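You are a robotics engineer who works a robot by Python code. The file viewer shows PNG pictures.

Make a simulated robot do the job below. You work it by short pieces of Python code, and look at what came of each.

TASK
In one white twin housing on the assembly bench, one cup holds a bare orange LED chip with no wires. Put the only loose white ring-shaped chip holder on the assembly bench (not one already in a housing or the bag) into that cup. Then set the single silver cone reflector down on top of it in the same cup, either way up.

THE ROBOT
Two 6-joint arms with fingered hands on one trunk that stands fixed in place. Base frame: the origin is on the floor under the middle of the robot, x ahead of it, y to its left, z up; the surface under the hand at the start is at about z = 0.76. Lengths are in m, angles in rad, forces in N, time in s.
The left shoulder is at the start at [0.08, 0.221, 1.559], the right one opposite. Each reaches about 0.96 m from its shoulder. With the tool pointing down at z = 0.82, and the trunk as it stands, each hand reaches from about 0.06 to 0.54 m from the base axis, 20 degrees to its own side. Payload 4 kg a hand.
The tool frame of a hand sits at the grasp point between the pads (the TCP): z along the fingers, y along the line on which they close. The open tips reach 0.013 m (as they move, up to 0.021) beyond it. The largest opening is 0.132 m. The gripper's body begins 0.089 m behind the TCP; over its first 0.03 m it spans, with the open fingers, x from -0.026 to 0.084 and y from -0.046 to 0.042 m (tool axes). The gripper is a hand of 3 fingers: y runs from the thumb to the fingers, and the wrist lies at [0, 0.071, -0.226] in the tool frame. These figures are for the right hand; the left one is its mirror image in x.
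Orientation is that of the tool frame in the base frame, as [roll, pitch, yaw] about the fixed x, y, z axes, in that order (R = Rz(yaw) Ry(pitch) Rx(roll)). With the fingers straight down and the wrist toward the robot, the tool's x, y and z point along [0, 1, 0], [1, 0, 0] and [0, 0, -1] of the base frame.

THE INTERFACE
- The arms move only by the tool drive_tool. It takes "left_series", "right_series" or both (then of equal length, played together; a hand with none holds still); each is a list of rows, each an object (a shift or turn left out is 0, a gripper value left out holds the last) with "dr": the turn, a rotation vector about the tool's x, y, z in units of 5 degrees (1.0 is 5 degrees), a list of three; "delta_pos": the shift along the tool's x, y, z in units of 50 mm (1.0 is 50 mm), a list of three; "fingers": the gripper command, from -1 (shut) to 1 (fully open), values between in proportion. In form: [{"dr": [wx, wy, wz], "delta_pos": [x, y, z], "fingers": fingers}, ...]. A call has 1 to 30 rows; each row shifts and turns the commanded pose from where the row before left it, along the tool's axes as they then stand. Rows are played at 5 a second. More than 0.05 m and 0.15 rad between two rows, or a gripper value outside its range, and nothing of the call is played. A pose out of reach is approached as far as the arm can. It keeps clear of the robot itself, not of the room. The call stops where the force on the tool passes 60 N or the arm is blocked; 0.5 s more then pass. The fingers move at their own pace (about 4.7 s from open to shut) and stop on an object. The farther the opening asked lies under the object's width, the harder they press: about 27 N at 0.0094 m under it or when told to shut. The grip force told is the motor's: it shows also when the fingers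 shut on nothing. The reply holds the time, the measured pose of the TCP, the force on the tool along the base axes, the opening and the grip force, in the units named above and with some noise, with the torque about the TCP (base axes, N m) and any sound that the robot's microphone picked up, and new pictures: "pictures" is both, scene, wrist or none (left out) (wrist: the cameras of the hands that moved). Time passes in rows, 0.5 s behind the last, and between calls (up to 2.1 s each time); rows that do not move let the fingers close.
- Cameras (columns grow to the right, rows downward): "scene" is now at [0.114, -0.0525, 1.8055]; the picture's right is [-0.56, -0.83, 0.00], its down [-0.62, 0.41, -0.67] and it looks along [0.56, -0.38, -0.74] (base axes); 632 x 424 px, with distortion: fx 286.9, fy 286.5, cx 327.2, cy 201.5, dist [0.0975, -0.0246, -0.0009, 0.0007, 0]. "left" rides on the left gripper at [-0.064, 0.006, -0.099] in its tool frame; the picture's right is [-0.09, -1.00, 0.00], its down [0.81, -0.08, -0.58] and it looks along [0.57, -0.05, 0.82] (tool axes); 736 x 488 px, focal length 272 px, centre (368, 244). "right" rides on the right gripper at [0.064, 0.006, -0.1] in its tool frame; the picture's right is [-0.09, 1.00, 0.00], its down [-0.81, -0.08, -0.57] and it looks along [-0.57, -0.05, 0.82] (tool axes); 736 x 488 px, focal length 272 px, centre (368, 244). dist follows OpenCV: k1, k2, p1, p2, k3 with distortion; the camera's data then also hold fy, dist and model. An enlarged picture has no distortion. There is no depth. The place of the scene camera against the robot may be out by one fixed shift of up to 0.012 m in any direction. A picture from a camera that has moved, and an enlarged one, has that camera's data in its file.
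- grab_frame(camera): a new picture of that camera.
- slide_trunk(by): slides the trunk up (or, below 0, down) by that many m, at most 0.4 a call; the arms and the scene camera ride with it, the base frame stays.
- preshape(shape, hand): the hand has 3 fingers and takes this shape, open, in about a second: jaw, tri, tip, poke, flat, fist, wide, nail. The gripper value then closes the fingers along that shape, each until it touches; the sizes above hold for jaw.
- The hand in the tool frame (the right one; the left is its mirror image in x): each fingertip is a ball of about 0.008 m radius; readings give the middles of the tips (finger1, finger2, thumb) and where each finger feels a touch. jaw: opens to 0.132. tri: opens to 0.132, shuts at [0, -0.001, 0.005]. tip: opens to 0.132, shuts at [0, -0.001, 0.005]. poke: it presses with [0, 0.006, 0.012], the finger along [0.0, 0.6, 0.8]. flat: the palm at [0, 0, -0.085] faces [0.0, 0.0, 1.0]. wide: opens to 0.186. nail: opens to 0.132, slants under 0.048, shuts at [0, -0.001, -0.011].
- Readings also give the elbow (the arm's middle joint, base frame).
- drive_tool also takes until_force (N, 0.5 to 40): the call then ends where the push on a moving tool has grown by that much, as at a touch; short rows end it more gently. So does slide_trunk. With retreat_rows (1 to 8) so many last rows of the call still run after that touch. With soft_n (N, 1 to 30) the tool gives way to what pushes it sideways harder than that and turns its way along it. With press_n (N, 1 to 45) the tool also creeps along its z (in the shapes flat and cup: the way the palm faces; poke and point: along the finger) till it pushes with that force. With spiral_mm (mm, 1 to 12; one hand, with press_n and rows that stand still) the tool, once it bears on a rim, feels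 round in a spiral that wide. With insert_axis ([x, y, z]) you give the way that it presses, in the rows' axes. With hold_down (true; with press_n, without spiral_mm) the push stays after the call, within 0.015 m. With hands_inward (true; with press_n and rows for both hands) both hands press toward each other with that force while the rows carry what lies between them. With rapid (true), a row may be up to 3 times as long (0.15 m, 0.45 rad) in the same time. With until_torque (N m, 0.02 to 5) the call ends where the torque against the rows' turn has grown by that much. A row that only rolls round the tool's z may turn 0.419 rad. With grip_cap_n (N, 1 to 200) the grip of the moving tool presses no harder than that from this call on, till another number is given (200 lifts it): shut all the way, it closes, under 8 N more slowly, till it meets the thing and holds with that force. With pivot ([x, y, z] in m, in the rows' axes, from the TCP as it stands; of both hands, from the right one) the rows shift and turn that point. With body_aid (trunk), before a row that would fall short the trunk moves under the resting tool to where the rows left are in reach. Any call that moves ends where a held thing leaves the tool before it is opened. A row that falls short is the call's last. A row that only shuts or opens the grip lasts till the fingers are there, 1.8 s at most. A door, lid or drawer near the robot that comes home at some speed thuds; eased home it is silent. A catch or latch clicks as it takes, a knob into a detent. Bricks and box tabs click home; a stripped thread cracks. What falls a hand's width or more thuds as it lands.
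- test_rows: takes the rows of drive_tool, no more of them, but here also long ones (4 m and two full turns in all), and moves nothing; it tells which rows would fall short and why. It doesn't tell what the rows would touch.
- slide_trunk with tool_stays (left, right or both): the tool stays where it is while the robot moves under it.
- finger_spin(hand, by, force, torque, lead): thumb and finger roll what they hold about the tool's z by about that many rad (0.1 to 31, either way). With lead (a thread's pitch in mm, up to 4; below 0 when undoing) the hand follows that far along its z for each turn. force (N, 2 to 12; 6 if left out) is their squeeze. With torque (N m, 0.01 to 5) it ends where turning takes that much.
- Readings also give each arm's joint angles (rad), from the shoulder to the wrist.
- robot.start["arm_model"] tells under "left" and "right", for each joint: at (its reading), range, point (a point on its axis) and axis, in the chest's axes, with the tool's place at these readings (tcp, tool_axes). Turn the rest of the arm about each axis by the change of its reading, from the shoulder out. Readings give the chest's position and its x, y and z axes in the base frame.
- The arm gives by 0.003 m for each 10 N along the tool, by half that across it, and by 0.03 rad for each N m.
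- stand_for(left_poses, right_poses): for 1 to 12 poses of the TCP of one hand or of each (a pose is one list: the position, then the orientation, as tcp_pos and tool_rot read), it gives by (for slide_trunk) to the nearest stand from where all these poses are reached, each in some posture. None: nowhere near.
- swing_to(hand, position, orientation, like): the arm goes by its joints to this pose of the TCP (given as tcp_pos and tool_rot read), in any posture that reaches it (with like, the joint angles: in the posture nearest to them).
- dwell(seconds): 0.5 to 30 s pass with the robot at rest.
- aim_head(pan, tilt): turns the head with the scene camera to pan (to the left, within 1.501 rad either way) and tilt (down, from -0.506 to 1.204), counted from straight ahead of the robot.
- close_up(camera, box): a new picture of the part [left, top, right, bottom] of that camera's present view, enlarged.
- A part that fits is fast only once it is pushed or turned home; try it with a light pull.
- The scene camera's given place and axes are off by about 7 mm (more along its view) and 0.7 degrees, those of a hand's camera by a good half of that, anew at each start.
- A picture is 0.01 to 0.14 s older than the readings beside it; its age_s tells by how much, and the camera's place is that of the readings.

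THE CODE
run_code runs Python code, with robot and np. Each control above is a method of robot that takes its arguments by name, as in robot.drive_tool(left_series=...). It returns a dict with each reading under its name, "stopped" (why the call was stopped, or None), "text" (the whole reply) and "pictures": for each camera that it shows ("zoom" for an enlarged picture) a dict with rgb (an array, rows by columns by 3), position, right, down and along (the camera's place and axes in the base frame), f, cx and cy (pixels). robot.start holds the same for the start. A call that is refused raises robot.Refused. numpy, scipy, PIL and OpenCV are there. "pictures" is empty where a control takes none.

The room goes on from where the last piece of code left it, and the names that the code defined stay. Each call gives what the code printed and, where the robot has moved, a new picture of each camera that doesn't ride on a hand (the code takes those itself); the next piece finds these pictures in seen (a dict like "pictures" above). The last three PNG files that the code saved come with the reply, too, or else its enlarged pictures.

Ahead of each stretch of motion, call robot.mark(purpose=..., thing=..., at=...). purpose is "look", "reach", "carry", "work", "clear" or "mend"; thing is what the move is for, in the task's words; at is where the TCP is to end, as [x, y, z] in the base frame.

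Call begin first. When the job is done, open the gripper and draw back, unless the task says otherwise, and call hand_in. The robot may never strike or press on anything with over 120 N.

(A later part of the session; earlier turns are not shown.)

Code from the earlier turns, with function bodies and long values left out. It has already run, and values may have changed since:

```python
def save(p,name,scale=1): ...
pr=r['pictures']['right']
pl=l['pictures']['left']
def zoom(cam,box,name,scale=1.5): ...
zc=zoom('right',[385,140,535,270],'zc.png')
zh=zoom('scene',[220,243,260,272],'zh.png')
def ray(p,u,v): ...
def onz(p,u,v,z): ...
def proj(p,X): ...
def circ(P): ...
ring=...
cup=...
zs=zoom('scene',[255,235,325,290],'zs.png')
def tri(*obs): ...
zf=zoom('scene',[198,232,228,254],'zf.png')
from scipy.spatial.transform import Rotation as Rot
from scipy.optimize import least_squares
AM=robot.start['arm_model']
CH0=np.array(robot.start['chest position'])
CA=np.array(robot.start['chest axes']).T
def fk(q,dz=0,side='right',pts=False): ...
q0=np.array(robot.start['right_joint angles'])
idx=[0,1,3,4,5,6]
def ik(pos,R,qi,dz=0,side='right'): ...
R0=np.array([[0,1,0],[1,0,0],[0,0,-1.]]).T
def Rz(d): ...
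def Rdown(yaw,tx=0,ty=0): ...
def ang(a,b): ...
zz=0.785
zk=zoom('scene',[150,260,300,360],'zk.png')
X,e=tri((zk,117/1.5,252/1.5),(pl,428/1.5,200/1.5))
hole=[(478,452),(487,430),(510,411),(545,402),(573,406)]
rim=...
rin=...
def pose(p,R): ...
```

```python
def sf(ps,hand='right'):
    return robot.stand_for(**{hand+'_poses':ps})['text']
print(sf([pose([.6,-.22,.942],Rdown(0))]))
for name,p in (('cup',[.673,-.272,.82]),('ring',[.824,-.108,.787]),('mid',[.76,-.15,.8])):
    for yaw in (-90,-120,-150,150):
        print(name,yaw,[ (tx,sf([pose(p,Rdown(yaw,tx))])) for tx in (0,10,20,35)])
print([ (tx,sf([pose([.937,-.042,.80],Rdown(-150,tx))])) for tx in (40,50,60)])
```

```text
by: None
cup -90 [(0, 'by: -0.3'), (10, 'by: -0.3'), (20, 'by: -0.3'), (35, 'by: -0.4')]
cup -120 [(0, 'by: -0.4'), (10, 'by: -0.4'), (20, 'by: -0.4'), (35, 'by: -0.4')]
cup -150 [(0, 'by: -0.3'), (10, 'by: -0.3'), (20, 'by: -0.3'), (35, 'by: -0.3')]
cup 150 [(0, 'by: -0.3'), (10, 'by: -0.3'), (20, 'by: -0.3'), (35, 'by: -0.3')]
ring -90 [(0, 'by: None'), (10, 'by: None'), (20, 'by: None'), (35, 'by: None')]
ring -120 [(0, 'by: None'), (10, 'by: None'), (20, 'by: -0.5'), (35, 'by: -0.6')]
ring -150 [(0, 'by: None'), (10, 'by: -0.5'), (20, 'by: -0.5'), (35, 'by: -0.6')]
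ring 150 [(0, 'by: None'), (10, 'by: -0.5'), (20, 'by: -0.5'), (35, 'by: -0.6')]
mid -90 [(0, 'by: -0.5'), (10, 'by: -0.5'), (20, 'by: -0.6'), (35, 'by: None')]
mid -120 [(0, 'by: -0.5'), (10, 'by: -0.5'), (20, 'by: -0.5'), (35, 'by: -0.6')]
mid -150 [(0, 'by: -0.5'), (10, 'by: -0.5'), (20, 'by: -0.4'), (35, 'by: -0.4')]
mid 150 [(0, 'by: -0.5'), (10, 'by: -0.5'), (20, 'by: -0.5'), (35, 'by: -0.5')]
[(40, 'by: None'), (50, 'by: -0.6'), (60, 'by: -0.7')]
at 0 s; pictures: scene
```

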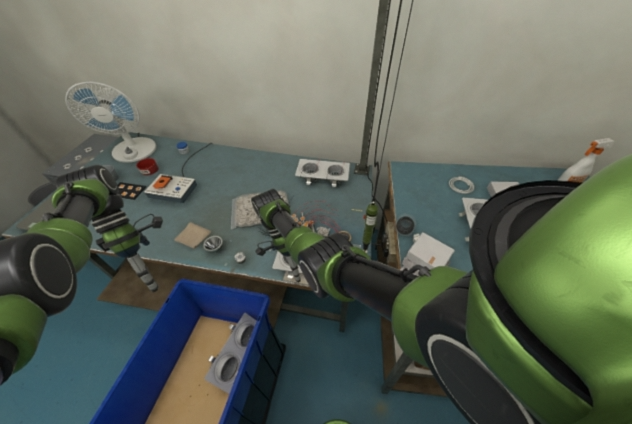

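```python
S={'r':robot.start}
def cur():
    r=S['r'];return np.array(r['right_tcp_pos']),Rot.from_euler('xyz',r['right_tool_rot']).as_matrix()
def gv(w): return float(np.clip(-1+2*w/0.132,-1,1))
def rows_from(poses,start=None,widths=None):
    p,R=start or cur();rows=[]
    for i,(pn,Rn) in enumerate(poses):
        row={'delta_pos':[float(x) for x in R.T@(np.array(pn)-p)/.05],'dr':[float(x) for x in np.degrees(Rot.from_matrix(R.T@Rn).as_rotvec())/5]}
        if widths is not None and widths[i] is not None: row['fingers']=gv(widths[i])
        rows.append(row);p,R=np.array(pn),Rn
    return rows
def ease(n,a=.25):
    t=(np.arange(n)+.5)/n;v=np.minimum(1,np.minimum(t,1-t)/a) if a>0 else np.ones(n)
    return np.cumsum(v)/v.sum()
def line(p1,R1,n,start=None,a=.25):
    p,R=start or cur();w=Rot.from_matrix(R.T@R1).as_rotvec()
    return [(p+(np.array(p1)-p)*s,R@Rot.from_rotvec(w*s).as_matrix()) for s in ease(n,a)]
def show(r):
    S['r']=r
    print({k:r[k] for k in r if k in('time','stopped','chest position') or (k.startswith('right') and 'elbow' not in k) or 'sound' in k})
def drive(rows,**kw):
    r=robot.drive_tool(right_series=rows,**kw);show(r);return r
YAW=-152
P1=line([.715,-.16,.945],Rdown(YAW),24,a=.2)
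rows1=rows_from(P1,widths=[.060]*24)
print(max(np.linalg.norm(r['dr']) for r in rows1)*np.radians(5))
print(robot.test_rows(right_series=rows1)['text'])
q=np.array([0,.6,0,.8,.3,-.9,2.6])
for dz in (0,-.1,-.2,-.3,-.4):
    q,e=ik(P1[-1][0],P1[-1][1],q,dz);print(q,round(e,4),fk(q,dz,pts=True)[2][3])
```

```text
0.13817462701635377
every row is in reach
right fingertips at the last pose, as now bent (base frame): [[0.653, -0.206, 0.942], [0.642, -0.185, 0.942], [0.779, -0.126, 0.944]]
[-0.0489  0.6068  0.      0.7748  0.4025 -0.7737  2.5   ] 0.0 [ 0.3242 -0.2093  1.2722]
[-0.0489  0.555   0.      1.1574  0.3149 -1.0841  2.6445] 0.0 [ 0.309  -0.2101  1.1599]
[-0.0489  0.6042  0.      1.3691  0.2855 -1.3335  2.7267] 0.0 [ 0.3234 -0.2094  1.0716]
[-0.0489  0.7156  0.      1.4827  0.2774 -1.5498  2.7896] 0.0 [ 0.3538 -0.2079  1.0005]
[-0.0489  0.8746  0.      1.5133  0.281  -1.7319  2.8419] 0.0 [ 0.3911 -0.2061  0.9472]
at 0 s; pictures: scene
```

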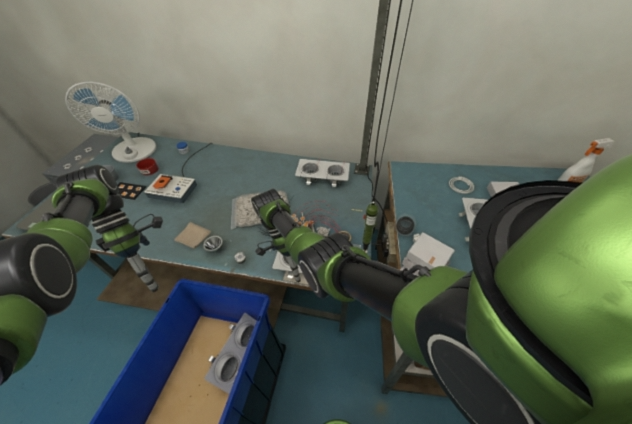

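```python
robot.mark(purpose='reach',thing='white ring-shaped chip holder',at=[0.824,-0.108,0.789])
r=drive(rows1,pictures='both')
pr2=r['pictures']['right'];save(pr2,'r2.png',1.5)
zs2=zoom('scene',[262,232,342,292],'zs2.png')
zs3=zoom('scene',[190,170,330,290],'zs3.png')
```

```text
{'stopped': None, 'time': 6.0, 'right_tcp_pos': [0.7139, -0.1601, 0.948], 'right_tool_rot': [-3.14, 0.005, -1.081], 'right_force': [-0.5, 0.0, -0.6], 'right_torque': [0.01, 0.03, -0.01], 'right_width': 0.0598, 'right_gripper_force': 0.1, 'right_shape': 'jaw', 'right_fingertips': [[0.0124, 0.0381, 0.0049], [-0.0122, 0.0379, 0.0049], [0.0004, -0.0385, 0.0039]], 'right_joint angles': [-0.047, 0.569, 0.0, 0.857, 0.393, -0.812, 2.517], "right joints allow a turn about the tool's z of": [0.175, -0.698], 'chest position': [0.0056, -0.0009, 1.5585]}
zs2.png 7.09 times; it has an f, cx and cy of its own {'position': array([ 0.1139, -0.0523,  1.8055]), 'right': array([-0.5591, -0.8291,  0.002 ]), 'down': array([-0.6159,  0.4137, -0.6705]), 'along': array([ 0.555 , -0.3761, -0.7419]), 'f': 2034.1, 'cx': 493.6, 'cy': -215.7, 'age_s': 0.051} (421, 632, 3)
zs3.png 3.53 times; it has an f, cx and cy of its own {'position': array([ 0.1139, -0.0523,  1.8055]), 'right': array([-0.5591, -0.8291,  0.002 ]), 'down': array([-0.6159,  0.4137, -0.6705]), 'along': array([ 0.555 , -0.3761, -0.7419]), 'f': 1012.9, 'cx': 548.4, 'cy': 111.0, 'age_s': 0.051} (421, 632, 3)
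at 6 s; pictures: scene, r2.png, zs2.png, zs3.png
```

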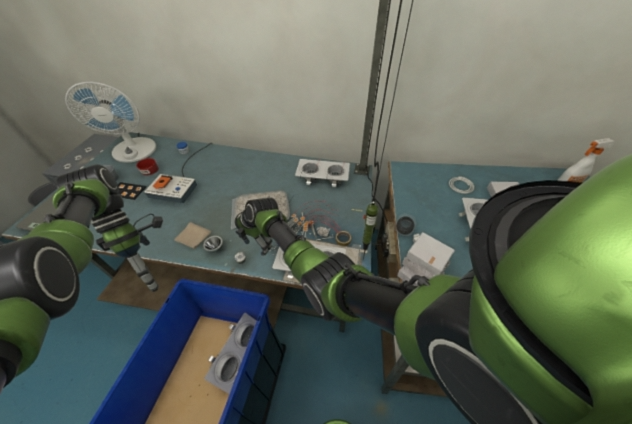

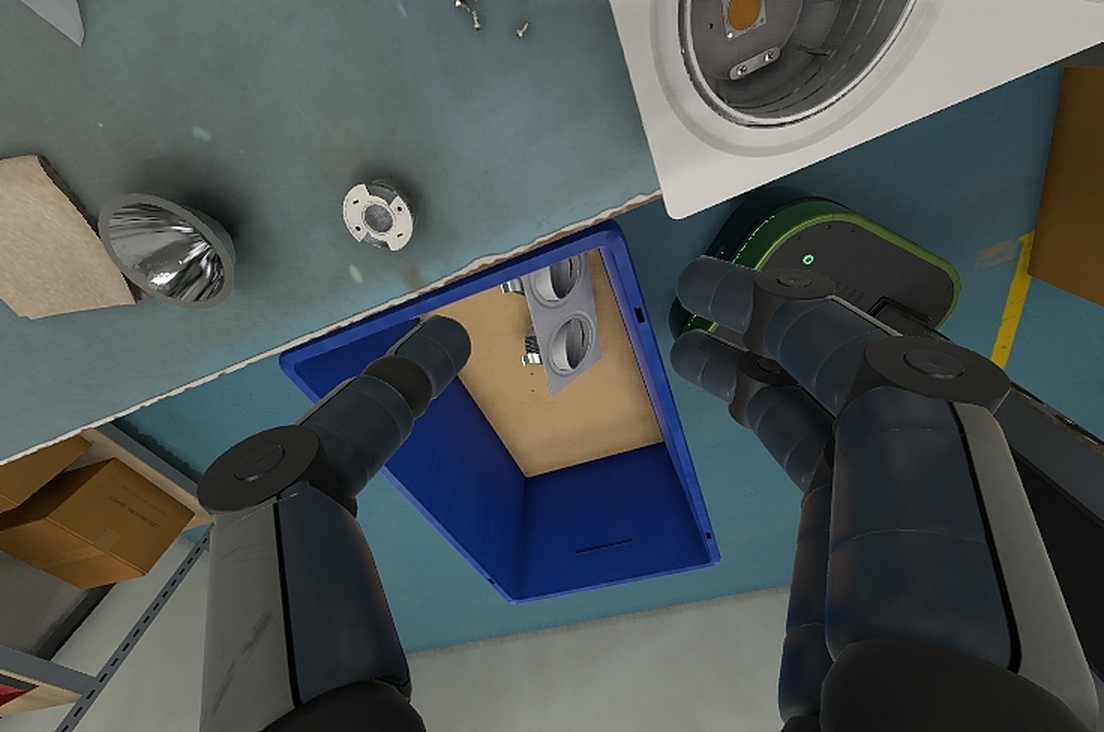

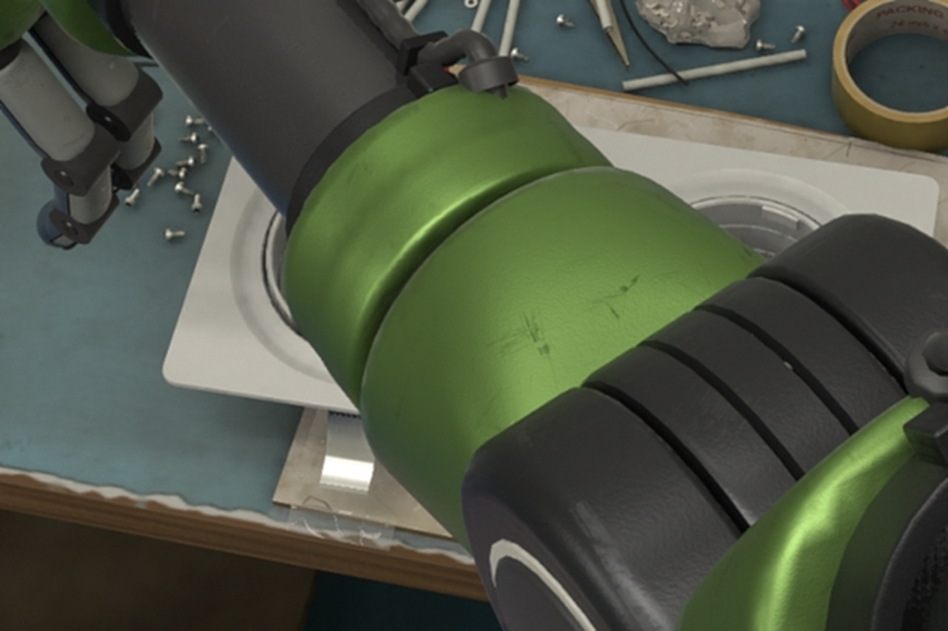

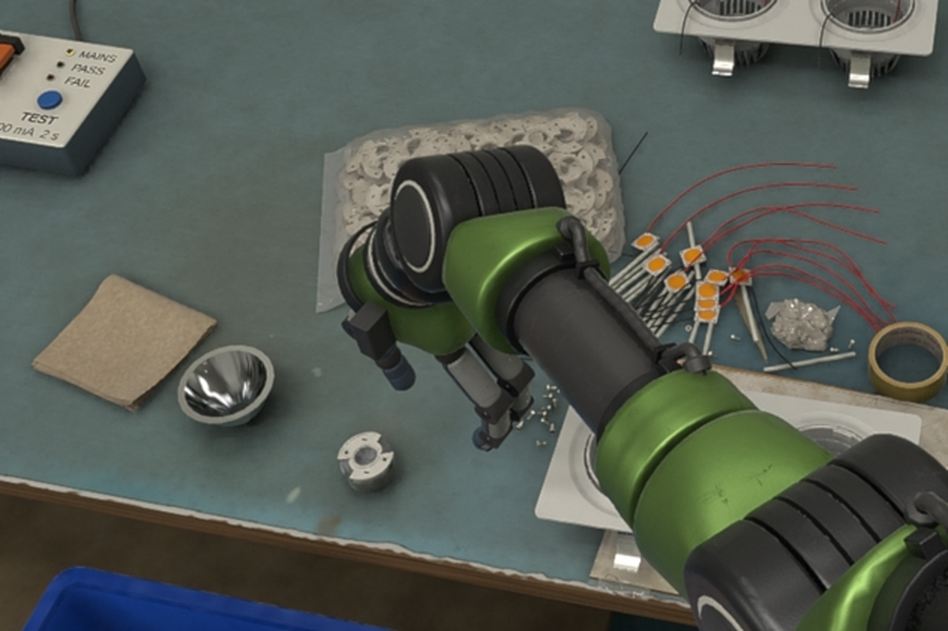

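```python
a_ring=zoom('right',[218,110,290,175],'a1.png')
a_ref=zoom('right',[55,118,170,215],'a2.png')
a_cup=zoom('right',[435,0,620,150],'a3.png')
```

```text
a1.png 7.51 times; it has an f, cx and cy of its own {'position': array([ 0.7381, -0.2202,  1.0473]), 'right': array([-0.9226, -0.3857, -0.0018]), 'down': array([-0.3158,  0.7526,  0.5778]), 'along': array([-0.2216,  0.5337, -0.8162]), 'f': 2043.4, 'cx': 1223.9, 'cy': 1006.0, 'age_s': 0.032} (488, 736, 3)
a2.png 5.03 times; it has an f, cx and cy of its own {'position': array([ 0.7381, -0.2202,  1.0473]), 'right': array([-0.9226, -0.3857, -0.0018]), 'down': array([-0.3158,  0.7526,  0.5778]), 'along': array([-0.2216,  0.5337, -0.8162]), 'f': 1369.3, 'cx': 1653.4, 'cy': 633.9, 'age_s': 0.032} (488, 736, 3)
a3.png 3.25 times; it has an f, cx and cy of its own {'position': array([ 0.7381, -0.2202,  1.0473]), 'right': array([-0.9226, -0.3857, -0.0018]), 'down': array([-0.3158,  0.7526,  0.5778]), 'along': array([-0.2216,  0.5337, -0.8162]), 'f': 885.5, 'cx': -150.9, 'cy': 793.8, 'age_s': 0.032} (488, 736, 3)
at 6 s; pictures: a1.png, a2.png, a3.png
```

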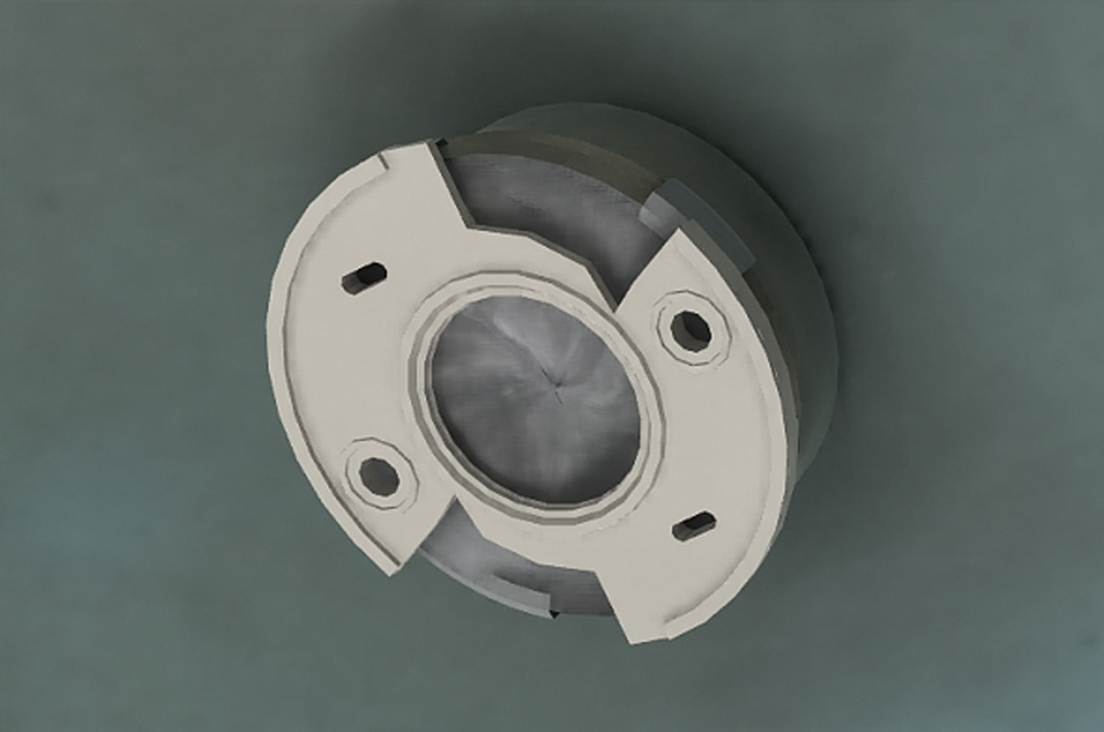

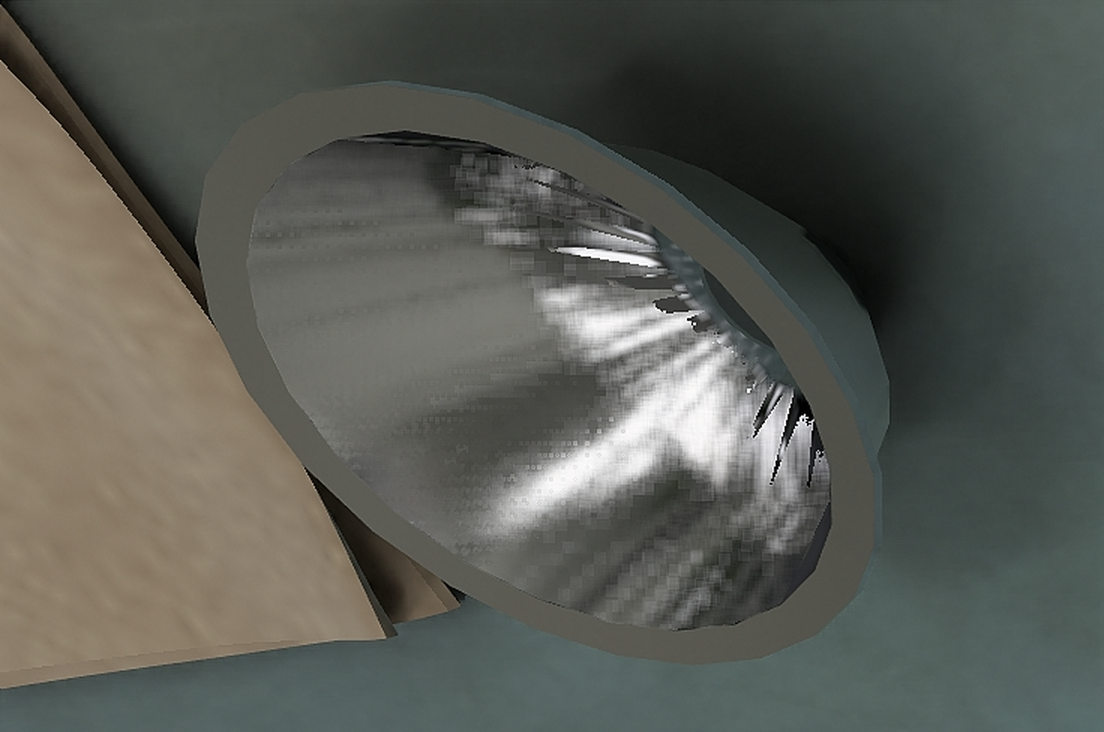

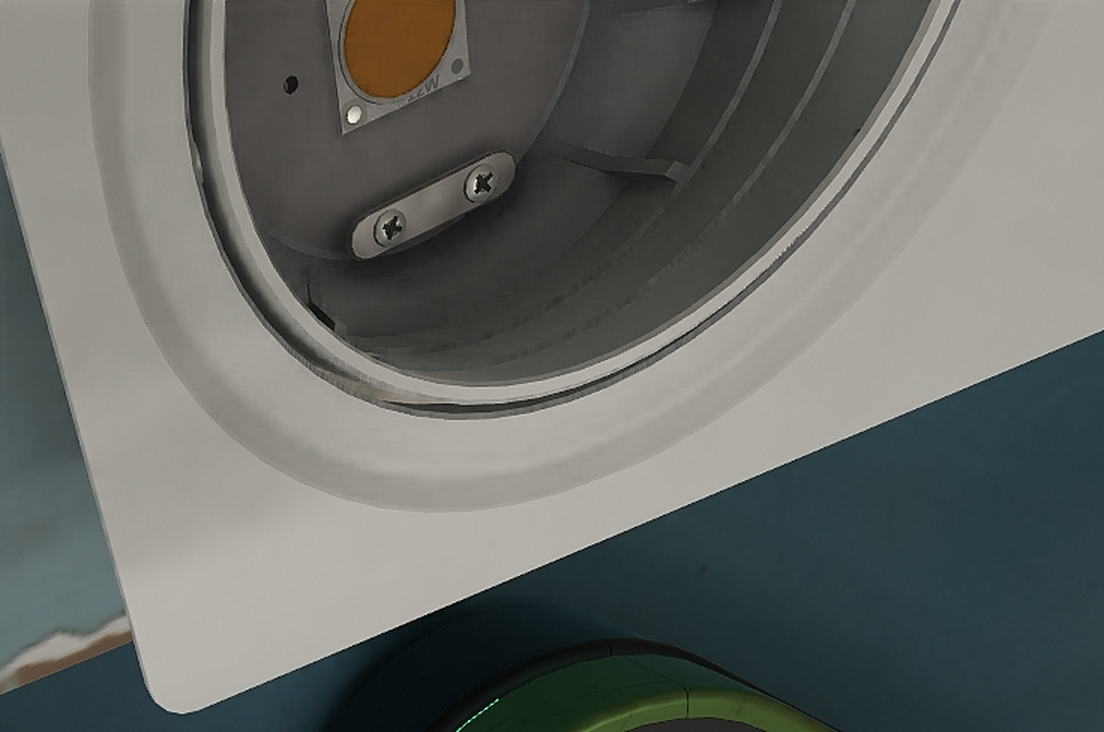

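```python
def T(*o): return tri(*[(p,u/1.5,v/1.5) for p,u,v in o])
def C(p,pts,z): return circ([onz(p,u/1.5,v/1.5,z) for u,v in pts])
print('pad',T((zc,466,191),(a_cup,353,115)),'dot',T((zc,399,254),(a_cup,457,66)),'hole',T((zc,526,180),(a_cup,291,85)))
print('corner',T((pr,707,131),(a_cup,165,710)),T((zs,277,380),(a_cup,165,710)))
print('screw',T((pr,820,178),(pr2,522,30)),T((zs,286,222),(pr2,522,30)))
cupb=[(225,10),(226,100),(240,190),(280,280),(340,345),(410,377),(490,384),(580,367),(680,316),(780,228),(860,120),(920,10)]
for z in (.83,.835,.84,.845,.85): print(z,C(zc,cup,z),C(a_cup,cupb,z))
print('ring holes',T((zh,389,286),(a_ring,379,477)),T((zh,546,314),(a_ring,691,331)))
ringb=[(430,141),(380,152),(335,180),(298,222),(275,270),(267,325),(275,390),(300,455),(340,520),(390,576),(680,228),(725,285),(760,350),(782,415),(786,475),(775,535),(750,580),(715,615),(672,638),(631,644)]
for z in (.78,.785,.79): print(z,C(zh,ring,z),C(a_ring,ringb,z))
rimb=[(195,245),(205,178),(240,127),(305,92),(385,83),(475,97),(570,133),(660,187),(735,250),(800,325),(845,397),(872,470),(876,535),(862,590),(822,635),(768,657),(697,664),(620,653),(537,628),(448,587),(365,530),(295,465),(243,390),(208,315)]
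for z in (.795,.80,.805,.81): print(z,C(zf,rim,z),C(a_ref,rimb,z))
# finger joints in the tool frame
def toolray(p,u,v,x,pose_=None):
    P,R=pose_ or cur();o,d=ray(p,u/1.5,v/1.5);o=R.T@(o-P);d=R.T@d;return o+d*(x-o[0])/d[0]
print('f1 mid',toolray(pr2,935,365,.022),'f1 dist',toolray(pr2,795,281,.021),'f2 dist',toolray(pr2,765,368,-.003),'th mid',toolray(pr2,260,460,.011))
print('tips',toolray(pr2,706,286,.012),toolray(pr2,697,357,-.012),toolray(pr2,440,345,0))
```

```text
pad (array([ 0.668 , -0.2628,  0.7941]), [0.0058, 0.0058]) dot (array([ 0.6574, -0.2733,  0.7937]), [0.0058, 0.0058]) hole (array([ 0.6782, -0.2623,  0.7929]), [0.0058, 0.0058])
corner (array([ 0.6664, -0.186 ,  0.8478]), [0.0058, 0.0058]) (array([ 0.6656, -0.1885,  0.8489]), [0.0032, 0.0032])
screw (array([ 0.7629, -0.227 ,  0.7714]), [0.0058, 0.0058]) (array([ 0.7607, -0.2292,  0.7797]), [0.0029, 0.0029])
0.83 (array([ 0.6759, -0.2779]), np.float64(0.0431), np.float64(0.00051)) (array([ 0.6583, -0.283 ]), np.float64(0.0427), np.float64(0.00013))
0.835 (array([ 0.6743, -0.275 ]), np.float64(0.0421), np.float64(0.0005)) (array([ 0.6601, -0.2815]), np.float64(0.0417), np.float64(0.00013))
0.84 (array([ 0.6727, -0.2722]), np.float64(0.0411), np.float64(0.00049)) (array([ 0.662 , -0.2801]), np.float64(0.0407), np.float64(0.00013))
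0.845 (array([ 0.671 , -0.2693]), np.float64(0.0401), np.float64(0.00048)) (array([ 0.6638, -0.2787]), np.float64(0.0397), np.float64(0.00012))
0.85 (array([ 0.6694, -0.2665]), np.float64(0.039), np.float64(0.00046)) (array([ 0.6656, -0.2772]), np.float64(0.0388), np.float64(0.00012))
ring holes (array([ 0.8241, -0.0994,  0.793 ]), [0.0054, 0.0054]) (array([ 0.8013, -0.1216,  0.7953]), [0.0053, 0.0053])
0.78 (array([ 0.8276, -0.1083]), np.float64(0.0214), np.float64(0.0004)) (array([ 0.8126, -0.1085]), np.float64(0.0214), np.float64(0.00018))
0.785 (array([ 0.8241, -0.108 ]), np.float64(0.0213), np.float64(0.00039)) (array([ 0.8112, -0.1106]), np.float64(0.021), np.float64(0.00018))
0.79 (array([ 0.8206, -0.1078]), np.float64(0.0212), np.float64(0.00039)) (array([ 0.8098, -0.1127]), np.float64(0.0206), np.float64(0.00018))
0.795 (array([ 0.941 , -0.0416]), np.float64(0.0369), np.float64(0.00037)) (array([ 0.9283, -0.0396]), np.float64(0.0378), np.float64(0.00033))
0.8 (array([ 0.9369, -0.0416]), np.float64(0.0367), np.float64(0.00037)) (array([ 0.9245, -0.0432]), np.float64(0.0371), np.float64(0.00032))
0.805 (array([ 0.9328, -0.0417]), np.float64(0.0365), np.float64(0.00037)) (array([ 0.9207, -0.0468]), np.float64(0.0363), np.float64(0.00031))
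0.81 (array([ 0.9287, -0.0417]), np.float64(0.0364), np.float64(0.00036)) (array([ 0.917 , -0.0503]), np.float64(0.0356), np.float64(0.00031))
f1 mid [ 0.022   0.0629 -0.0472] f1 dist [ 0.021   0.0588 -0.0115] f2 dist [-0.003   0.0566 -0.012 ] th mid [ 0.011  -0.0532 -0.0471]
tips [0.012  0.0458 0.0087] [-0.012   0.0457  0.0081] [ 0.     -0.0343  0.0081]
at 6 s; pictures: none, as the robot has not moved
```

```python
a_th=zoom('right',[225,200,335,290],'b1.png')
a_fi=zoom('right',[435,160,565,290],'b2.png')
pose1=cur()
print(S['r']['text'])
```

```text
b1.png 5.42 times; it has an f, cx and cy of its own {'position': array([ 0.7381, -0.2202,  1.0473]), 'right': array([-0.9226, -0.3857, -0.0018]), 'down': array([-0.3158,  0.7526,  0.5778]), 'along': array([-0.2216,  0.5337, -0.8162]), 'f': 1475.8, 'cx': 845.2, 'cy': 238.6, 'age_s': 0.032} (488, 736, 3)
b2.png 3.75 times; it has an f, cx and cy of its own {'position': array([ 0.7381, -0.2202,  1.0473]), 'right': array([-0.9226, -0.3857, -0.0018]), 'down': array([-0.3158,  0.7526,  0.5778]), 'along': array([-0.2216,  0.5337, -0.8162]), 'f': 1021.7, 'cx': -127.5, 'cy': 315.3, 'age_s': 0.032} (488, 736, 3)
time: 6.0
left_tcp_pos: [0.6953, 0.1142, 1.1226]
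left_tool_rot: [-3.138, -0.002, 1.571]
left_force: [0.3, 0.5, 0.1]
left_torque: [-0.05, -0.01, 0.01]
left_width: 0.1319
left_gripper_force: 0.1
left_shape: jaw
left_fingertips: [[-0.0116, 0.074, 0.0045], [0.0121, 0.0734, 0.0054], [0.0009, -0.0755, 0.0042]]
left_joint angles: [-0.155, 1.232, 0.0, 0.094, 0.11, -2.016, 0.168]
left_elbow: [0.4418, 0.1666, 1.4706]
right_tcp_pos: [0.7139, -0.1601, 0.948]
right_tool_rot: [-3.14, 0.005, -1.081]
right_force: [-0.5, 0.0, -0.6]
right_torque: [0.01, 0.03, -0.01]
right_width: 0.0598
right_gripper_force: 0.1
right_shape: jaw
right_fingertips: [[0.0124, 0.0381, 0.0049], [-0.0122, 0.0379, 0.0049], [0.0004, -0.0385, 0.0039]]
right_joint angles: [-0.047, 0.569, 0.0, 0.857, 0.393, -0.812, 2.517]
right_elbow: [0.3114, -0.2088, 1.2638]
right joints allow a turn about the tool's z of: [0.175, -0.698]
trunk travel left (down, up): [-0.811, 0.029]
chest position: [0.0056, -0.0009, 1.5585]
chest axes: [[1.0, 0.0, -0.0039], [0.0, 1.0, 0.0003], [0.0039, -0.0003, 1.0]]
head pan, tilt: [-0.593, 0.833]
at 6 s; pictures: b1.png, b2.png
```

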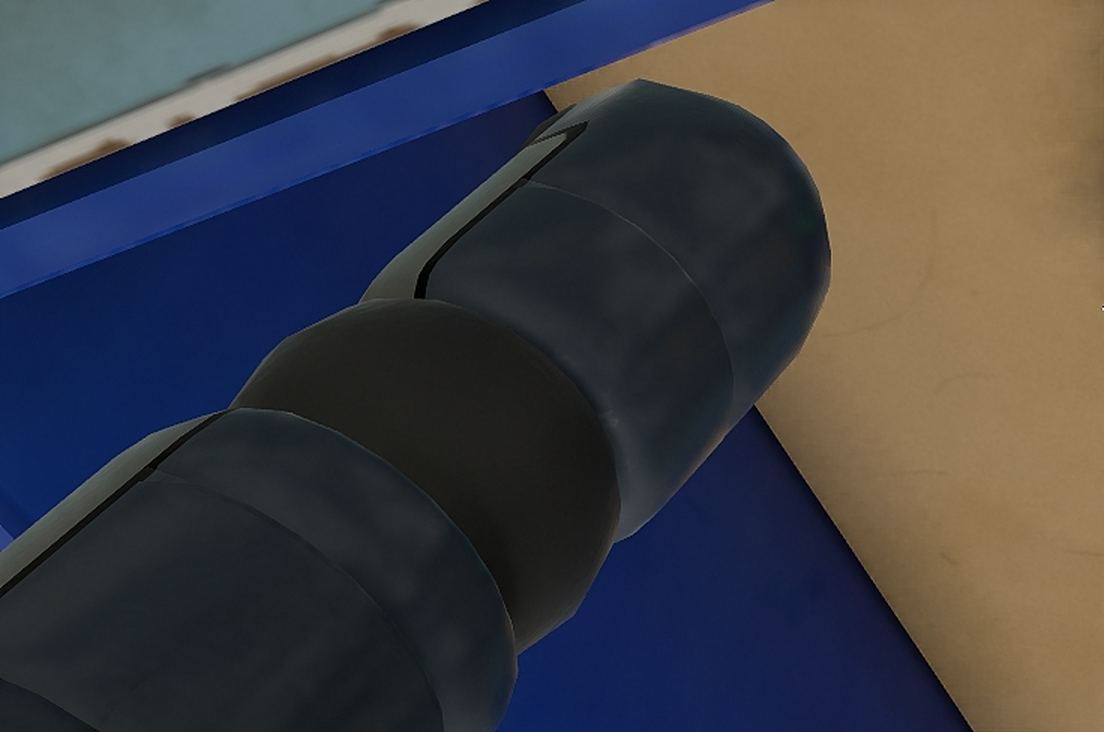

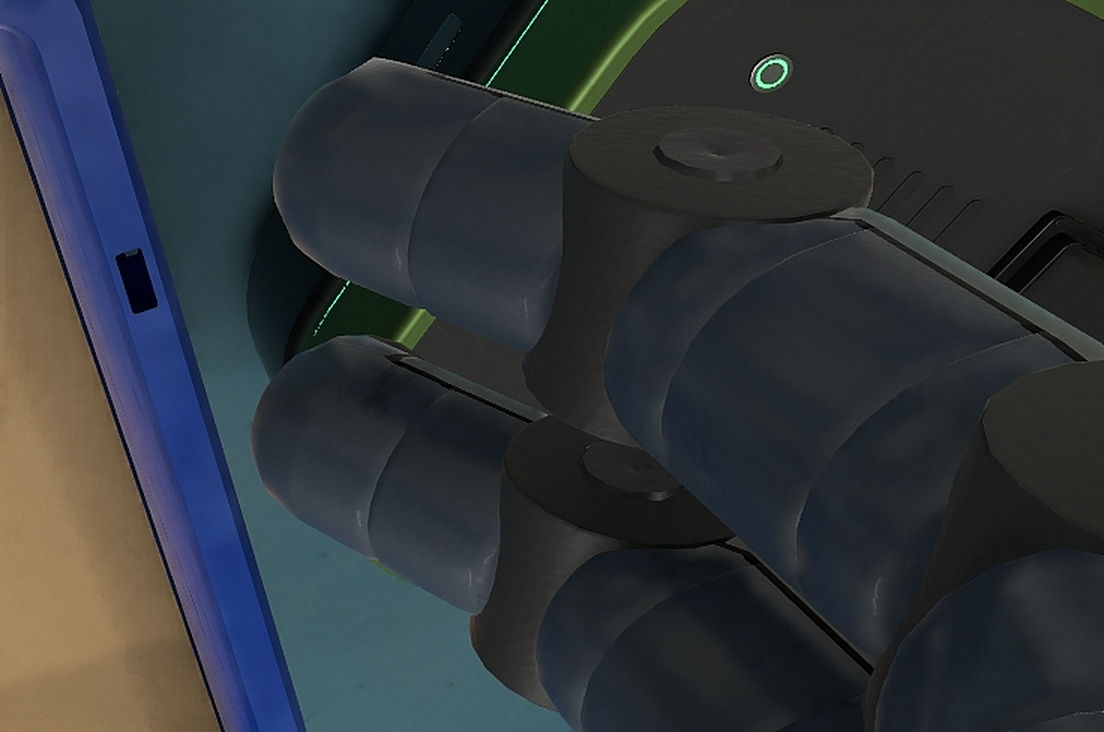

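```python
def cone(p,pts):
    D=np.array([ray(p,u/1.5,v/1.5)[1] for u,v in pts]);a=np.linalg.lstsq(D,np.ones(len(D)),rcond=None)[0]
    n=np.linalg.norm(a);a/=n;uv=proj(p,np.array(p['position'])+a)*1.5
    return uv,np.sin(np.arccos(1/n))
tipobs=[]
for p,pts,X in ((a_th,[(700,93),(745,110),(785,142),(815,185),(830,240),(828,290),(812,332)],[.0004,-.0385,.0039]),
              (a_fi,[(345,75),(312,100),(287,135),(274,180),(280,220),(300,252),(325,271)],[.0124,.0381,.0049]),
              (a_fi,[(335,337),(300,355),(272,380),(256,410),(252,445),(262,480),(285,507)],[-.0122,.0379,.0049])):
    uv,s=cone(p,pts);Xw=pose1[0]+pose1[1]@X;print(uv,s*np.linalg.norm(Xw-p['position']),proj(p,Xw)*1.5);tipobs.append((p,uv,Xw))
def ishand(p): return p['rgb'].shape[1]==736
def corr(p,c):
    c=c[:6] if ishand(p) else c[6:12]
    M=np.array([p['right'],p['down'],p['along']]).T;M2=M@Rot.from_rotvec(c[3:]).as_matrix()
    q=dict(p);q['position']=np.array(p['position'])+M@c[:3];q['right'],q['down'],q['along']=M2.T;return q
OBS={'pad':[(zc,466,191),(a_cup,353,115)],'dot':[(zc,399,254),(a_cup,457,66)],'hole':[(zc,526,180),(a_cup,291,85)],
 'corner':[(pr,707,131),(a_cup,165,710),(zs,277,380)],'screw':[(pr,820,178),(pr2,522,30),(zs,286,222)],
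 'rh1':[(zh,389,286),(a_ring,379,477)],'rh2':[(zh,546,314),(a_ring,691,331)],
 'paper':[(zf,65,443),(a_ref,0,0)][:1],
 'paperc':[(zf,427,42),(a_ref,459,606)],
 'slot':[(zk,682,375),(a_fi,137,281)],'slot2':[(zk,117,252),(pr2,492,581)],
 'led':[(pr,269,88),(a_fi,771,73)]}
del OBS['paper']
def BA(verbose=True):
    names=list(OBS);X0=np.concatenate([T(*OBS[n])[0] for n in names])
    def f(x):
        c=x[:12];res=[c[:3]/.004,c[3:6]/.006,c[6:9]/.008,c[9:12]/.01]
        for i,n in enumerate(names):
            X=x[12+3*i:15+3*i]
            for p,u,v in OBS[n]:
                o,d=ray(corr(p,c),u/1.5,v/1.5);L=np.linalg.norm(X-o)
                res.append(np.cross(d,X-o)/(np.hypot(.0003,.0015*L) if ishand(p) else .001*L))
        for p,uv,X in tipobs:
            o,d=ray(corr(p,c),*(uv/1.5));res.append(np.cross(d,X-o)/.001)
        return np.concatenate(res)
    s=least_squares(f,np.r_[np.zeros(12),X0],x_scale=.01)
    sd=np.sqrt(np.diag(np.linalg.inv(s.jac.T@s.jac)))
    print('cal',s.x[:12],'sd',sd[:6],'chi2',2*s.cost)
    P={n:s.x[12+3*i:15+3*i] for i,n in enumerate(names)}
    if verbose:
        for i,n in enumerate(names): print(n,P[n],sd[12+3*i:15+3*i])
    return s.x[:12],P
CAL,PT=BA()
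K=lambda p:corr(p,CAL)
for z in (.835,.84,.845,.85): print('cup',z,C(K(zc),cup,z),C(K(a_cup),cupb,z))
for z in (.78,.785,.79): print('ring',z,C(K(zh),ring,z),C(K(a_ring),ringb,z))
for z in (.795,.80,.805,.81): print('refl',z,C(K(zf),rim,z),C(K(a_ref),rimb,z))
for p,uv,X in tipobs: print(toolray(K(p),*uv,(pose1[1].T@(X-pose1[0]))[0],pose1))
```

```text
[662.5042 254.4747] 0.009355391952531475 [568.2571 283.9375]
[389.3387 177.4118] 0.007968260417194657 [296.8097 198.0493]
[356.39   436.0953] 0.008153544071719908 [268.2729 469.8884]
cal [-0.0091  0.0003 -0.0059 -0.0127 -0.0075  0.0235  0.0175  0.0562  0.0474
  0.0474 -0.0414 -0.0747] sd [0.0009 0.0007 0.0012 0.0031 0.0041 0.0042] chi2 790.2349557261749
pad [ 0.6652 -0.2669  0.7799] [0.0005 0.0008 0.0028]
dot [ 0.6534 -0.278   0.7796] [0.0006 0.0009 0.0028]
hole [ 0.6763 -0.2666  0.7786] [0.0005 0.0008 0.0029]
corner [ 0.6656 -0.1836  0.8349] [0.0004 0.0004 0.0019]
screw [ 0.7682 -0.2293  0.7578] [0.0012 0.0007 0.0033]
rh1 [ 0.842  -0.0829  0.7527] [0.002  0.0018 0.0038]
rh2 [ 0.8163 -0.108   0.7556] [0.0017 0.0015 0.0037]
paperc [ 0.9252 -0.0354  0.8367] [0.0028 0.0026 0.0031]
slot [ 0.5908 -0.0724  0.6937] [0.0013 0.0013 0.0034]
slot2 [0.6694 0.1293 0.8811] [0.0018 0.0028 0.0022]
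led [ 0.1728 -0.1247  0.2949] [0.0219 0.0043 0.0344]
cup 0.835 (array([ 0.6663, -0.2797]), np.float64(0.0437), np.float64(0.00056)) (array([ 0.6637, -0.2788]), np.float64(0.043), np.float64(0.00015))
cup 0.84 (array([ 0.6646, -0.2768]), np.float64(0.0427), np.float64(0.00055)) (array([ 0.6656, -0.2774]), np.float64(0.042), np.float64(0.00015))
cup 0.845 (array([ 0.663 , -0.2738]), np.float64(0.0417), np.float64(0.00053)) (array([ 0.6675, -0.2761]), np.float64(0.041), np.float64(0.00015))
cup 0.85 (array([ 0.6614, -0.2708]), np.float64(0.0407), np.float64(0.00052)) (array([ 0.6695, -0.2747]), np.float64(0.04), np.float64(0.00014))
ring 0.78 (array([ 0.805 , -0.0977]), np.float64(0.0206), np.float64(0.00055)) (array([ 0.823 , -0.1051]), np.float64(0.0218), np.float64(0.00018))
ring 0.785 (array([ 0.8013, -0.0975]), np.float64(0.0205), np.float64(0.00055)) (array([ 0.8217, -0.1072]), np.float64(0.0214), np.float64(0.00018))
ring 0.79 (array([ 0.7976, -0.0973]), np.float64(0.0204), np.float64(0.00055)) (array([ 0.8203, -0.1093]), np.float64(0.021), np.float64(0.00018))
refl 0.795 (array([ 0.906, -0.025]), np.float64(0.0355), np.float64(0.00072)) (array([ 0.9423, -0.0381]), np.float64(0.0384), np.float64(0.00031))
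refl 0.8 (array([ 0.9017, -0.0252]), np.float64(0.0353), np.float64(0.00072)) (array([ 0.9386, -0.0416]), np.float64(0.0377), np.float64(0.0003))
refl 0.805 (array([ 0.8974, -0.0254]), np.float64(0.0351), np.float64(0.00072)) (array([ 0.9348, -0.0451]), np.float64(0.0369), np.float64(0.00029))
refl 0.81 (array([ 0.8931, -0.0256]), np.float64(0.0349), np.float64(0.00071)) (array([ 0.931 , -0.0487]), np.float64(0.0362), np.float64(0.00029))
[ 0.0004 -0.0456  0.0064]
[0.0124 0.0372 0.0042]
[-0.0122  0.037   0.0047]
at 6 s; pictures: none, as the robot has not moved
```

```python
OBS['paperc']=[(zf,65,443),(a_ref,459,606)]
CAL,PT=BA()
for z in (.835,.84,.845,.85): print('cup',z,C(K(zc),cup,z),C(K(a_cup),cupb,z))
for z in (.78,.785,.79): print('ring',z,C(K(zh),ring,z),C(K(a_ring),ringb,z))
for z in (.795,.80,.805,.81): print('refl',z,C(K(zf),rim,z),C(K(a_ref),rimb,z))
for p,uv,X in tipobs: print(toolray(K(p),*uv,(pose1[1].T@(X-pose1[0]))[0],pose1))
```

```text
cal [-0.0117 -0.0021 -0.0063 -0.031   0.0131  0.034   0.03    0.0809  0.0481
  0.0712 -0.0461 -0.0493] sd [0.0008 0.0007 0.0012 0.0032 0.0041 0.0042] chi2 868.2836272296495
pad [ 0.6655 -0.2639  0.7948] [0.0005 0.0007 0.0025]
dot [ 0.6543 -0.2745  0.7946] [0.0005 0.0008 0.0025]
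hole [ 0.6761 -0.2636  0.7939] [0.0005 0.0007 0.0026]
corner [ 0.6652 -0.1845  0.8429] [0.0004 0.0004 0.0018]
screw [ 0.7622 -0.2278  0.778 ] [0.0011 0.0006 0.0029]
rh1 [ 0.8299 -0.0924  0.7769] [0.0017 0.0016 0.0033]
rh2 [ 0.806  -0.1158  0.7799] [0.0015 0.0014 0.0032]
paperc [0.987  0.0397 0.7428] [0.0039 0.0032 0.004 ]
slot [ 0.5901 -0.0761  0.7117] [0.0013 0.0012 0.0031]
slot2 [0.6692 0.1213 0.8901] [0.0018 0.0027 0.0021]
led [ 0.2891 -0.1428  0.4771] [0.0118 0.0027 0.0187]
cup 0.835 (array([ 0.6699, -0.2835]), np.float64(0.0449), np.float64(0.00077)) (array([ 0.6605, -0.2791]), np.float64(0.0437), np.float64(0.0002))
cup 0.84 (array([ 0.6682, -0.2804]), np.float64(0.0438), np.float64(0.00075)) (array([ 0.6626, -0.2777]), np.float64(0.0427), np.float64(0.00019))
cup 0.845 (array([ 0.6664, -0.2772]), np.float64(0.0427), np.float64(0.00073)) (array([ 0.6647, -0.2764]), np.float64(0.0417), np.float64(0.00019))
cup 0.85 (array([ 0.6646, -0.2741]), np.float64(0.0417), np.float64(0.00072)) (array([ 0.6668, -0.275 ]), np.float64(0.0407), np.float64(0.00018))
ring 0.78 (array([ 0.8163, -0.1043]), np.float64(0.021), np.float64(0.00069)) (array([ 0.8177, -0.1045]), np.float64(0.0216), np.float64(0.00024))
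ring 0.785 (array([ 0.8123, -0.1041]), np.float64(0.0209), np.float64(0.00068)) (array([ 0.8164, -0.1066]), np.float64(0.0212), np.float64(0.00023))
ring 0.79 (array([ 0.8084, -0.1039]), np.float64(0.0208), np.float64(0.00068)) (array([ 0.8152, -0.1088]), np.float64(0.0208), np.float64(0.00023))
refl 0.795 (array([ 0.9219, -0.0327]), np.float64(0.0363), np.float64(0.00088)) (array([ 0.9341, -0.0397]), np.float64(0.0374), np.float64(0.00053))
refl 0.8 (array([ 0.9173, -0.0329]), np.float64(0.0361), np.float64(0.00087)) (array([ 0.9305, -0.0432]), np.float64(0.0367), np.float64(0.00052))
refl 0.805 (array([ 0.9127, -0.033 ]), np.float64(0.0359), np.float64(0.00087)) (array([ 0.9269, -0.0468]), np.float64(0.036), np.float64(0.00051))
refl 0.81 (array([ 0.9081, -0.0332]), np.float64(0.0357), np.float64(0.00086)) (array([ 0.9233, -0.0503]), np.float64(0.0353), np.float64(0.0005))
[ 0.0004 -0.0454  0.007 ]
[0.0124 0.0376 0.004 ]
[-0.0122  0.0374  0.0037]
at 6 s; pictures: none, as the robot has not moved
```

```python
del OBS['slot2']
CAL,PT=BA()
for z in (.835,.84,.845,.85): print('cup',z,C(K(zc),cup,z),C(K(a_cup),cupb,z))
for z in (.78,.785,.79): print('ring',z,C(K(zh),ring,z),C(K(a_ring),ringb,z))
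for z in (.795,.80,.805,.81): print('refl',z,C(K(zf),rim,z),C(K(a_ref),rimb,z))
for p,uv,X in tipobs: print(toolray(K(p),*uv,(pose1[1].T@(X-pose1[0]))[0],pose1))
```

```text
cal [-0.0058  0.0014  0.0026 -0.0038 -0.0011  0.0017  0.0008  0.003  -0.0012
 -0.0031  0.0011 -0.0009] sd [0.0008 0.0007 0.0012 0.003  0.0042 0.0044] chi2 6.088558755202351
pad [ 0.6662 -0.2647  0.7817] [0.0005 0.0008 0.0029]
dot [ 0.6551 -0.2756  0.7814] [0.0005 0.0009 0.0029]
hole [ 0.6769 -0.2642  0.7804] [0.0005 0.0008 0.003 ]
corner [ 0.6652 -0.1847  0.8377] [0.0003 0.0004 0.0019]
screw [ 0.7655 -0.2275  0.7587] [0.0012 0.0007 0.0035]
rh1 [ 0.8257 -0.0952  0.7858] [0.0018 0.0017 0.0034]
rh2 [ 0.8036 -0.1172  0.7858] [0.0015 0.0014 0.0034]
paperc [0.9724 0.0297 0.7629] [0.0036 0.0031 0.0038]
slot [ 0.5896 -0.0704  0.6893] [0.0013 0.0013 0.0035]
led [ 0.1325 -0.1308  0.2267] [0.0294 0.0047 0.0459]
cup 0.835 (array([ 0.6677, -0.2775]), np.float64(0.042), np.float64(0.0005)) (array([ 0.6645, -0.2756]), np.float64(0.0414), np.float64(0.00013))
cup 0.84 (array([ 0.6661, -0.2746]), np.float64(0.0409), np.float64(0.00049)) (array([ 0.6664, -0.2742]), np.float64(0.0405), np.float64(0.00013))
cup 0.845 (array([ 0.6644, -0.2718]), np.float64(0.0399), np.float64(0.00048)) (array([ 0.6682, -0.2728]), np.float64(0.0395), np.float64(0.00013))
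cup 0.85 (array([ 0.6628, -0.2689]), np.float64(0.0389), np.float64(0.00046)) (array([ 0.6701, -0.2714]), np.float64(0.0385), np.float64(0.00013))
ring 0.78 (array([ 0.8187, -0.1066]), np.float64(0.0213), np.float64(0.00038)) (array([ 0.8165, -0.1036]), np.float64(0.0213), np.float64(0.00018))
ring 0.785 (array([ 0.8152, -0.1063]), np.float64(0.0212), np.float64(0.00038)) (array([ 0.8151, -0.1057]), np.float64(0.0209), np.float64(0.00017))
ring 0.79 (array([ 0.8118, -0.1061]), np.float64(0.021), np.float64(0.00038)) (array([ 0.8137, -0.1078]), np.float64(0.0205), np.float64(0.00017))
refl 0.795 (array([ 0.9314, -0.0401]), np.float64(0.0367), np.float64(0.00038)) (array([ 0.9319, -0.0352]), np.float64(0.0377), np.float64(0.00031))
refl 0.8 (array([ 0.9273, -0.0402]), np.float64(0.0365), np.float64(0.00038)) (array([ 0.9281, -0.0388]), np.float64(0.037), np.float64(0.00031))
refl 0.805 (array([ 0.9232, -0.0402]), np.float64(0.0363), np.float64(0.00038)) (array([ 0.9243, -0.0423]), np.float64(0.0362), np.float64(0.0003))
refl 0.81 (array([ 0.9192, -0.0403]), np.float64(0.0362), np.float64(0.00038)) (array([ 0.9206, -0.0459]), np.float64(0.0355), np.float64(0.00029))
[ 0.0004 -0.0384  0.0035]
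[0.0124 0.0375 0.003 ]
[-0.0122  0.0387  0.0063]
at 6 s; pictures: none, as the robot has not moved
```

```python
robot.mark(purpose='reach',thing='white ring-shaped chip holder',at=[0.815,-0.106,0.790])
r=robot.slide_trunk(by=-0.4,tool_stays='right');show(r);print(r['text'])
```

```text
{'stopped': None, 'time': 12.4, 'right_tcp_pos': [0.7122, -0.1595, 0.9473], 'right_tool_rot': [-3.14, 0.005, -1.081], 'right_force': [-0.7, -0.5, -0.2], 'right_torque': [-0.03, 0.0, -0.02], 'right_width': 0.0598, 'right_gripper_force': 0.2, 'right_shape': 'jaw', 'right_fingertips': [[0.0124, 0.0381, 0.0049], [-0.0122, 0.0379, 0.0049], [0.0004, -0.0385, 0.0039]], 'right_joint angles': [-0.047, 0.871, 0.0, 1.548, 0.286, -1.758, 2.85], 'chest position': [0.0051, -0.0006, 1.1576]}
time: 12.4
left_tcp_pos: [0.6935, 0.1139, 0.7215]
left_tool_rot: [-3.138, 0.0, 1.571]
left_force: [0.0, 0.4, 0.5]
left_torque: [0.01, 0.0, -0.04]
left_width: 0.1319
left_gripper_force: 0.1
left_shape: jaw
left_fingertips: [[-0.0116, 0.074, 0.0045], [0.0121, 0.0734, 0.0054], [0.0009, -0.0755, 0.0042]]
left_joint angles: [-0.155, 1.243, 0.0, 0.072, 0.11, -2.005, 0.166]
left_elbow: [0.445, 0.1675, 1.0728]
right_tcp_pos: [0.7122, -0.1595, 0.9473]
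right_tool_rot: [-3.14, 0.005, -1.081]
right_force: [-0.7, -0.5, -0.2]
right_torque: [-0.03, 0.0, -0.02]
right_width: 0.0598
right_gripper_force: 0.2
right_shape: jaw
right_fingertips: [[0.0124, 0.0381, 0.0049], [-0.0122, 0.0379, 0.0049], [0.0004, -0.0385, 0.0039]]
right_joint angles: [-0.047, 0.871, 0.0, 1.548, 0.286, -1.758, 2.85]
right_elbow: [0.3926, -0.2065, 0.9441]
trunk travel left (down, up): [-0.411, 0.429]
chest position: [0.0051, -0.0006, 1.1576]
chest axes: [[1.0, 0.0, -0.0042], [0.0, 1.0, 0.0002], [0.0042, -0.0002, 1.0]]
head pan, tilt: [-0.593, 0.833]
at 12 s; pictures: scene
```

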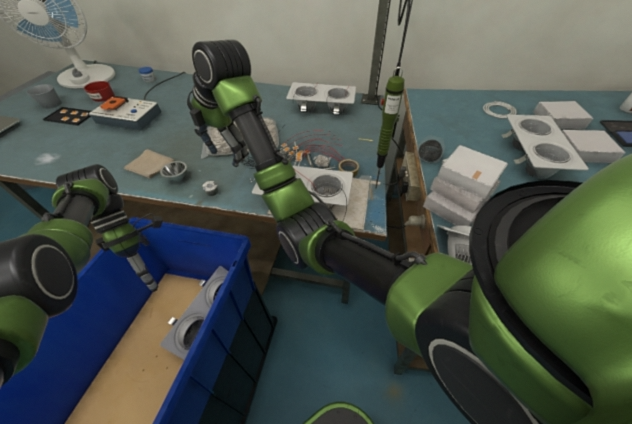

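```python
s_ref=zoom('scene',[152,156,196,186],'c1.png')
s_ring=zoom('scene',[195,177,225,198],'c2.png')
s_h=zoom('scene',[245,150,365,230],'c3.png')
def bez(pts,R1,n,start=None,a=.3):
    p,R=start or cur();w=Rot.from_matrix(R.T@R1).as_rotvec();out=[]
    for s in ease(n,a):
        Q=[p]+[np.array(x,float) for x in pts]
        while len(Q)>1: Q=[Q[i]*(1-s)+Q[i+1]*s for i in range(len(Q)-1)]
        out.append((Q[0],R@Rot.from_rotvec(w*s).as_matrix()))
    return out
RG=Rdown(YAW)
P2=bez([[.816,-.1055,.90],[.816,-.1055,.822]],RG,10)
rows2=rows_from(P2)
print(robot.test_rows(right_series=rows_from(P2+[([.816,-.1055,.788],RG)]))['text'])
```

```text
c1.png 14.24 times; it has an f, cx and cy of its own {'position': array([ 0.1127, -0.0522,  1.405 ]), 'right': array([-0.5591, -0.8291,  0.0021]), 'down': array([-0.6161,  0.4138, -0.6703]), 'along': array([ 0.5548, -0.3761, -0.7421]), 'f': 4084.9, 'cx': 2442.3, 'cy': 634.8, 'age_s': 0.05} (421, 632, 3)
c2.png 15.66 times; it has an f, cx and cy of its own {'position': array([ 0.1127, -0.0522,  1.405 ]), 'right': array([-0.5591, -0.8291,  0.0021]), 'down': array([-0.6161,  0.4138, -0.6703]), 'along': array([ 0.5548, -0.3761, -0.7421]), 'f': 4493.4, 'cx': 2123.8, 'cy': 427.0, 'age_s': 0.05} (421, 632, 3)
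c3.png 5.27 times; it has an f, cx and cy of its own {'position': array([ 0.1127, -0.0522,  1.405 ]), 'right': array([-0.5591, -0.8291,  0.0021]), 'down': array([-0.6161,  0.4138, -0.6703]), 'along': array([ 0.5548, -0.3761, -0.7421]), 'f': 1513.0, 'cx': 431.5, 'cy': 270.7, 'age_s': 0.05} (421, 632, 3)
every row is in reach
right fingertips at the last pose, as now bent (base frame): [[0.789, -0.136, 0.783], [0.778, -0.115, 0.783], [0.852, -0.089, 0.784]]
at 12 s; pictures: scene, c1.png, c2.png, c3.png
```

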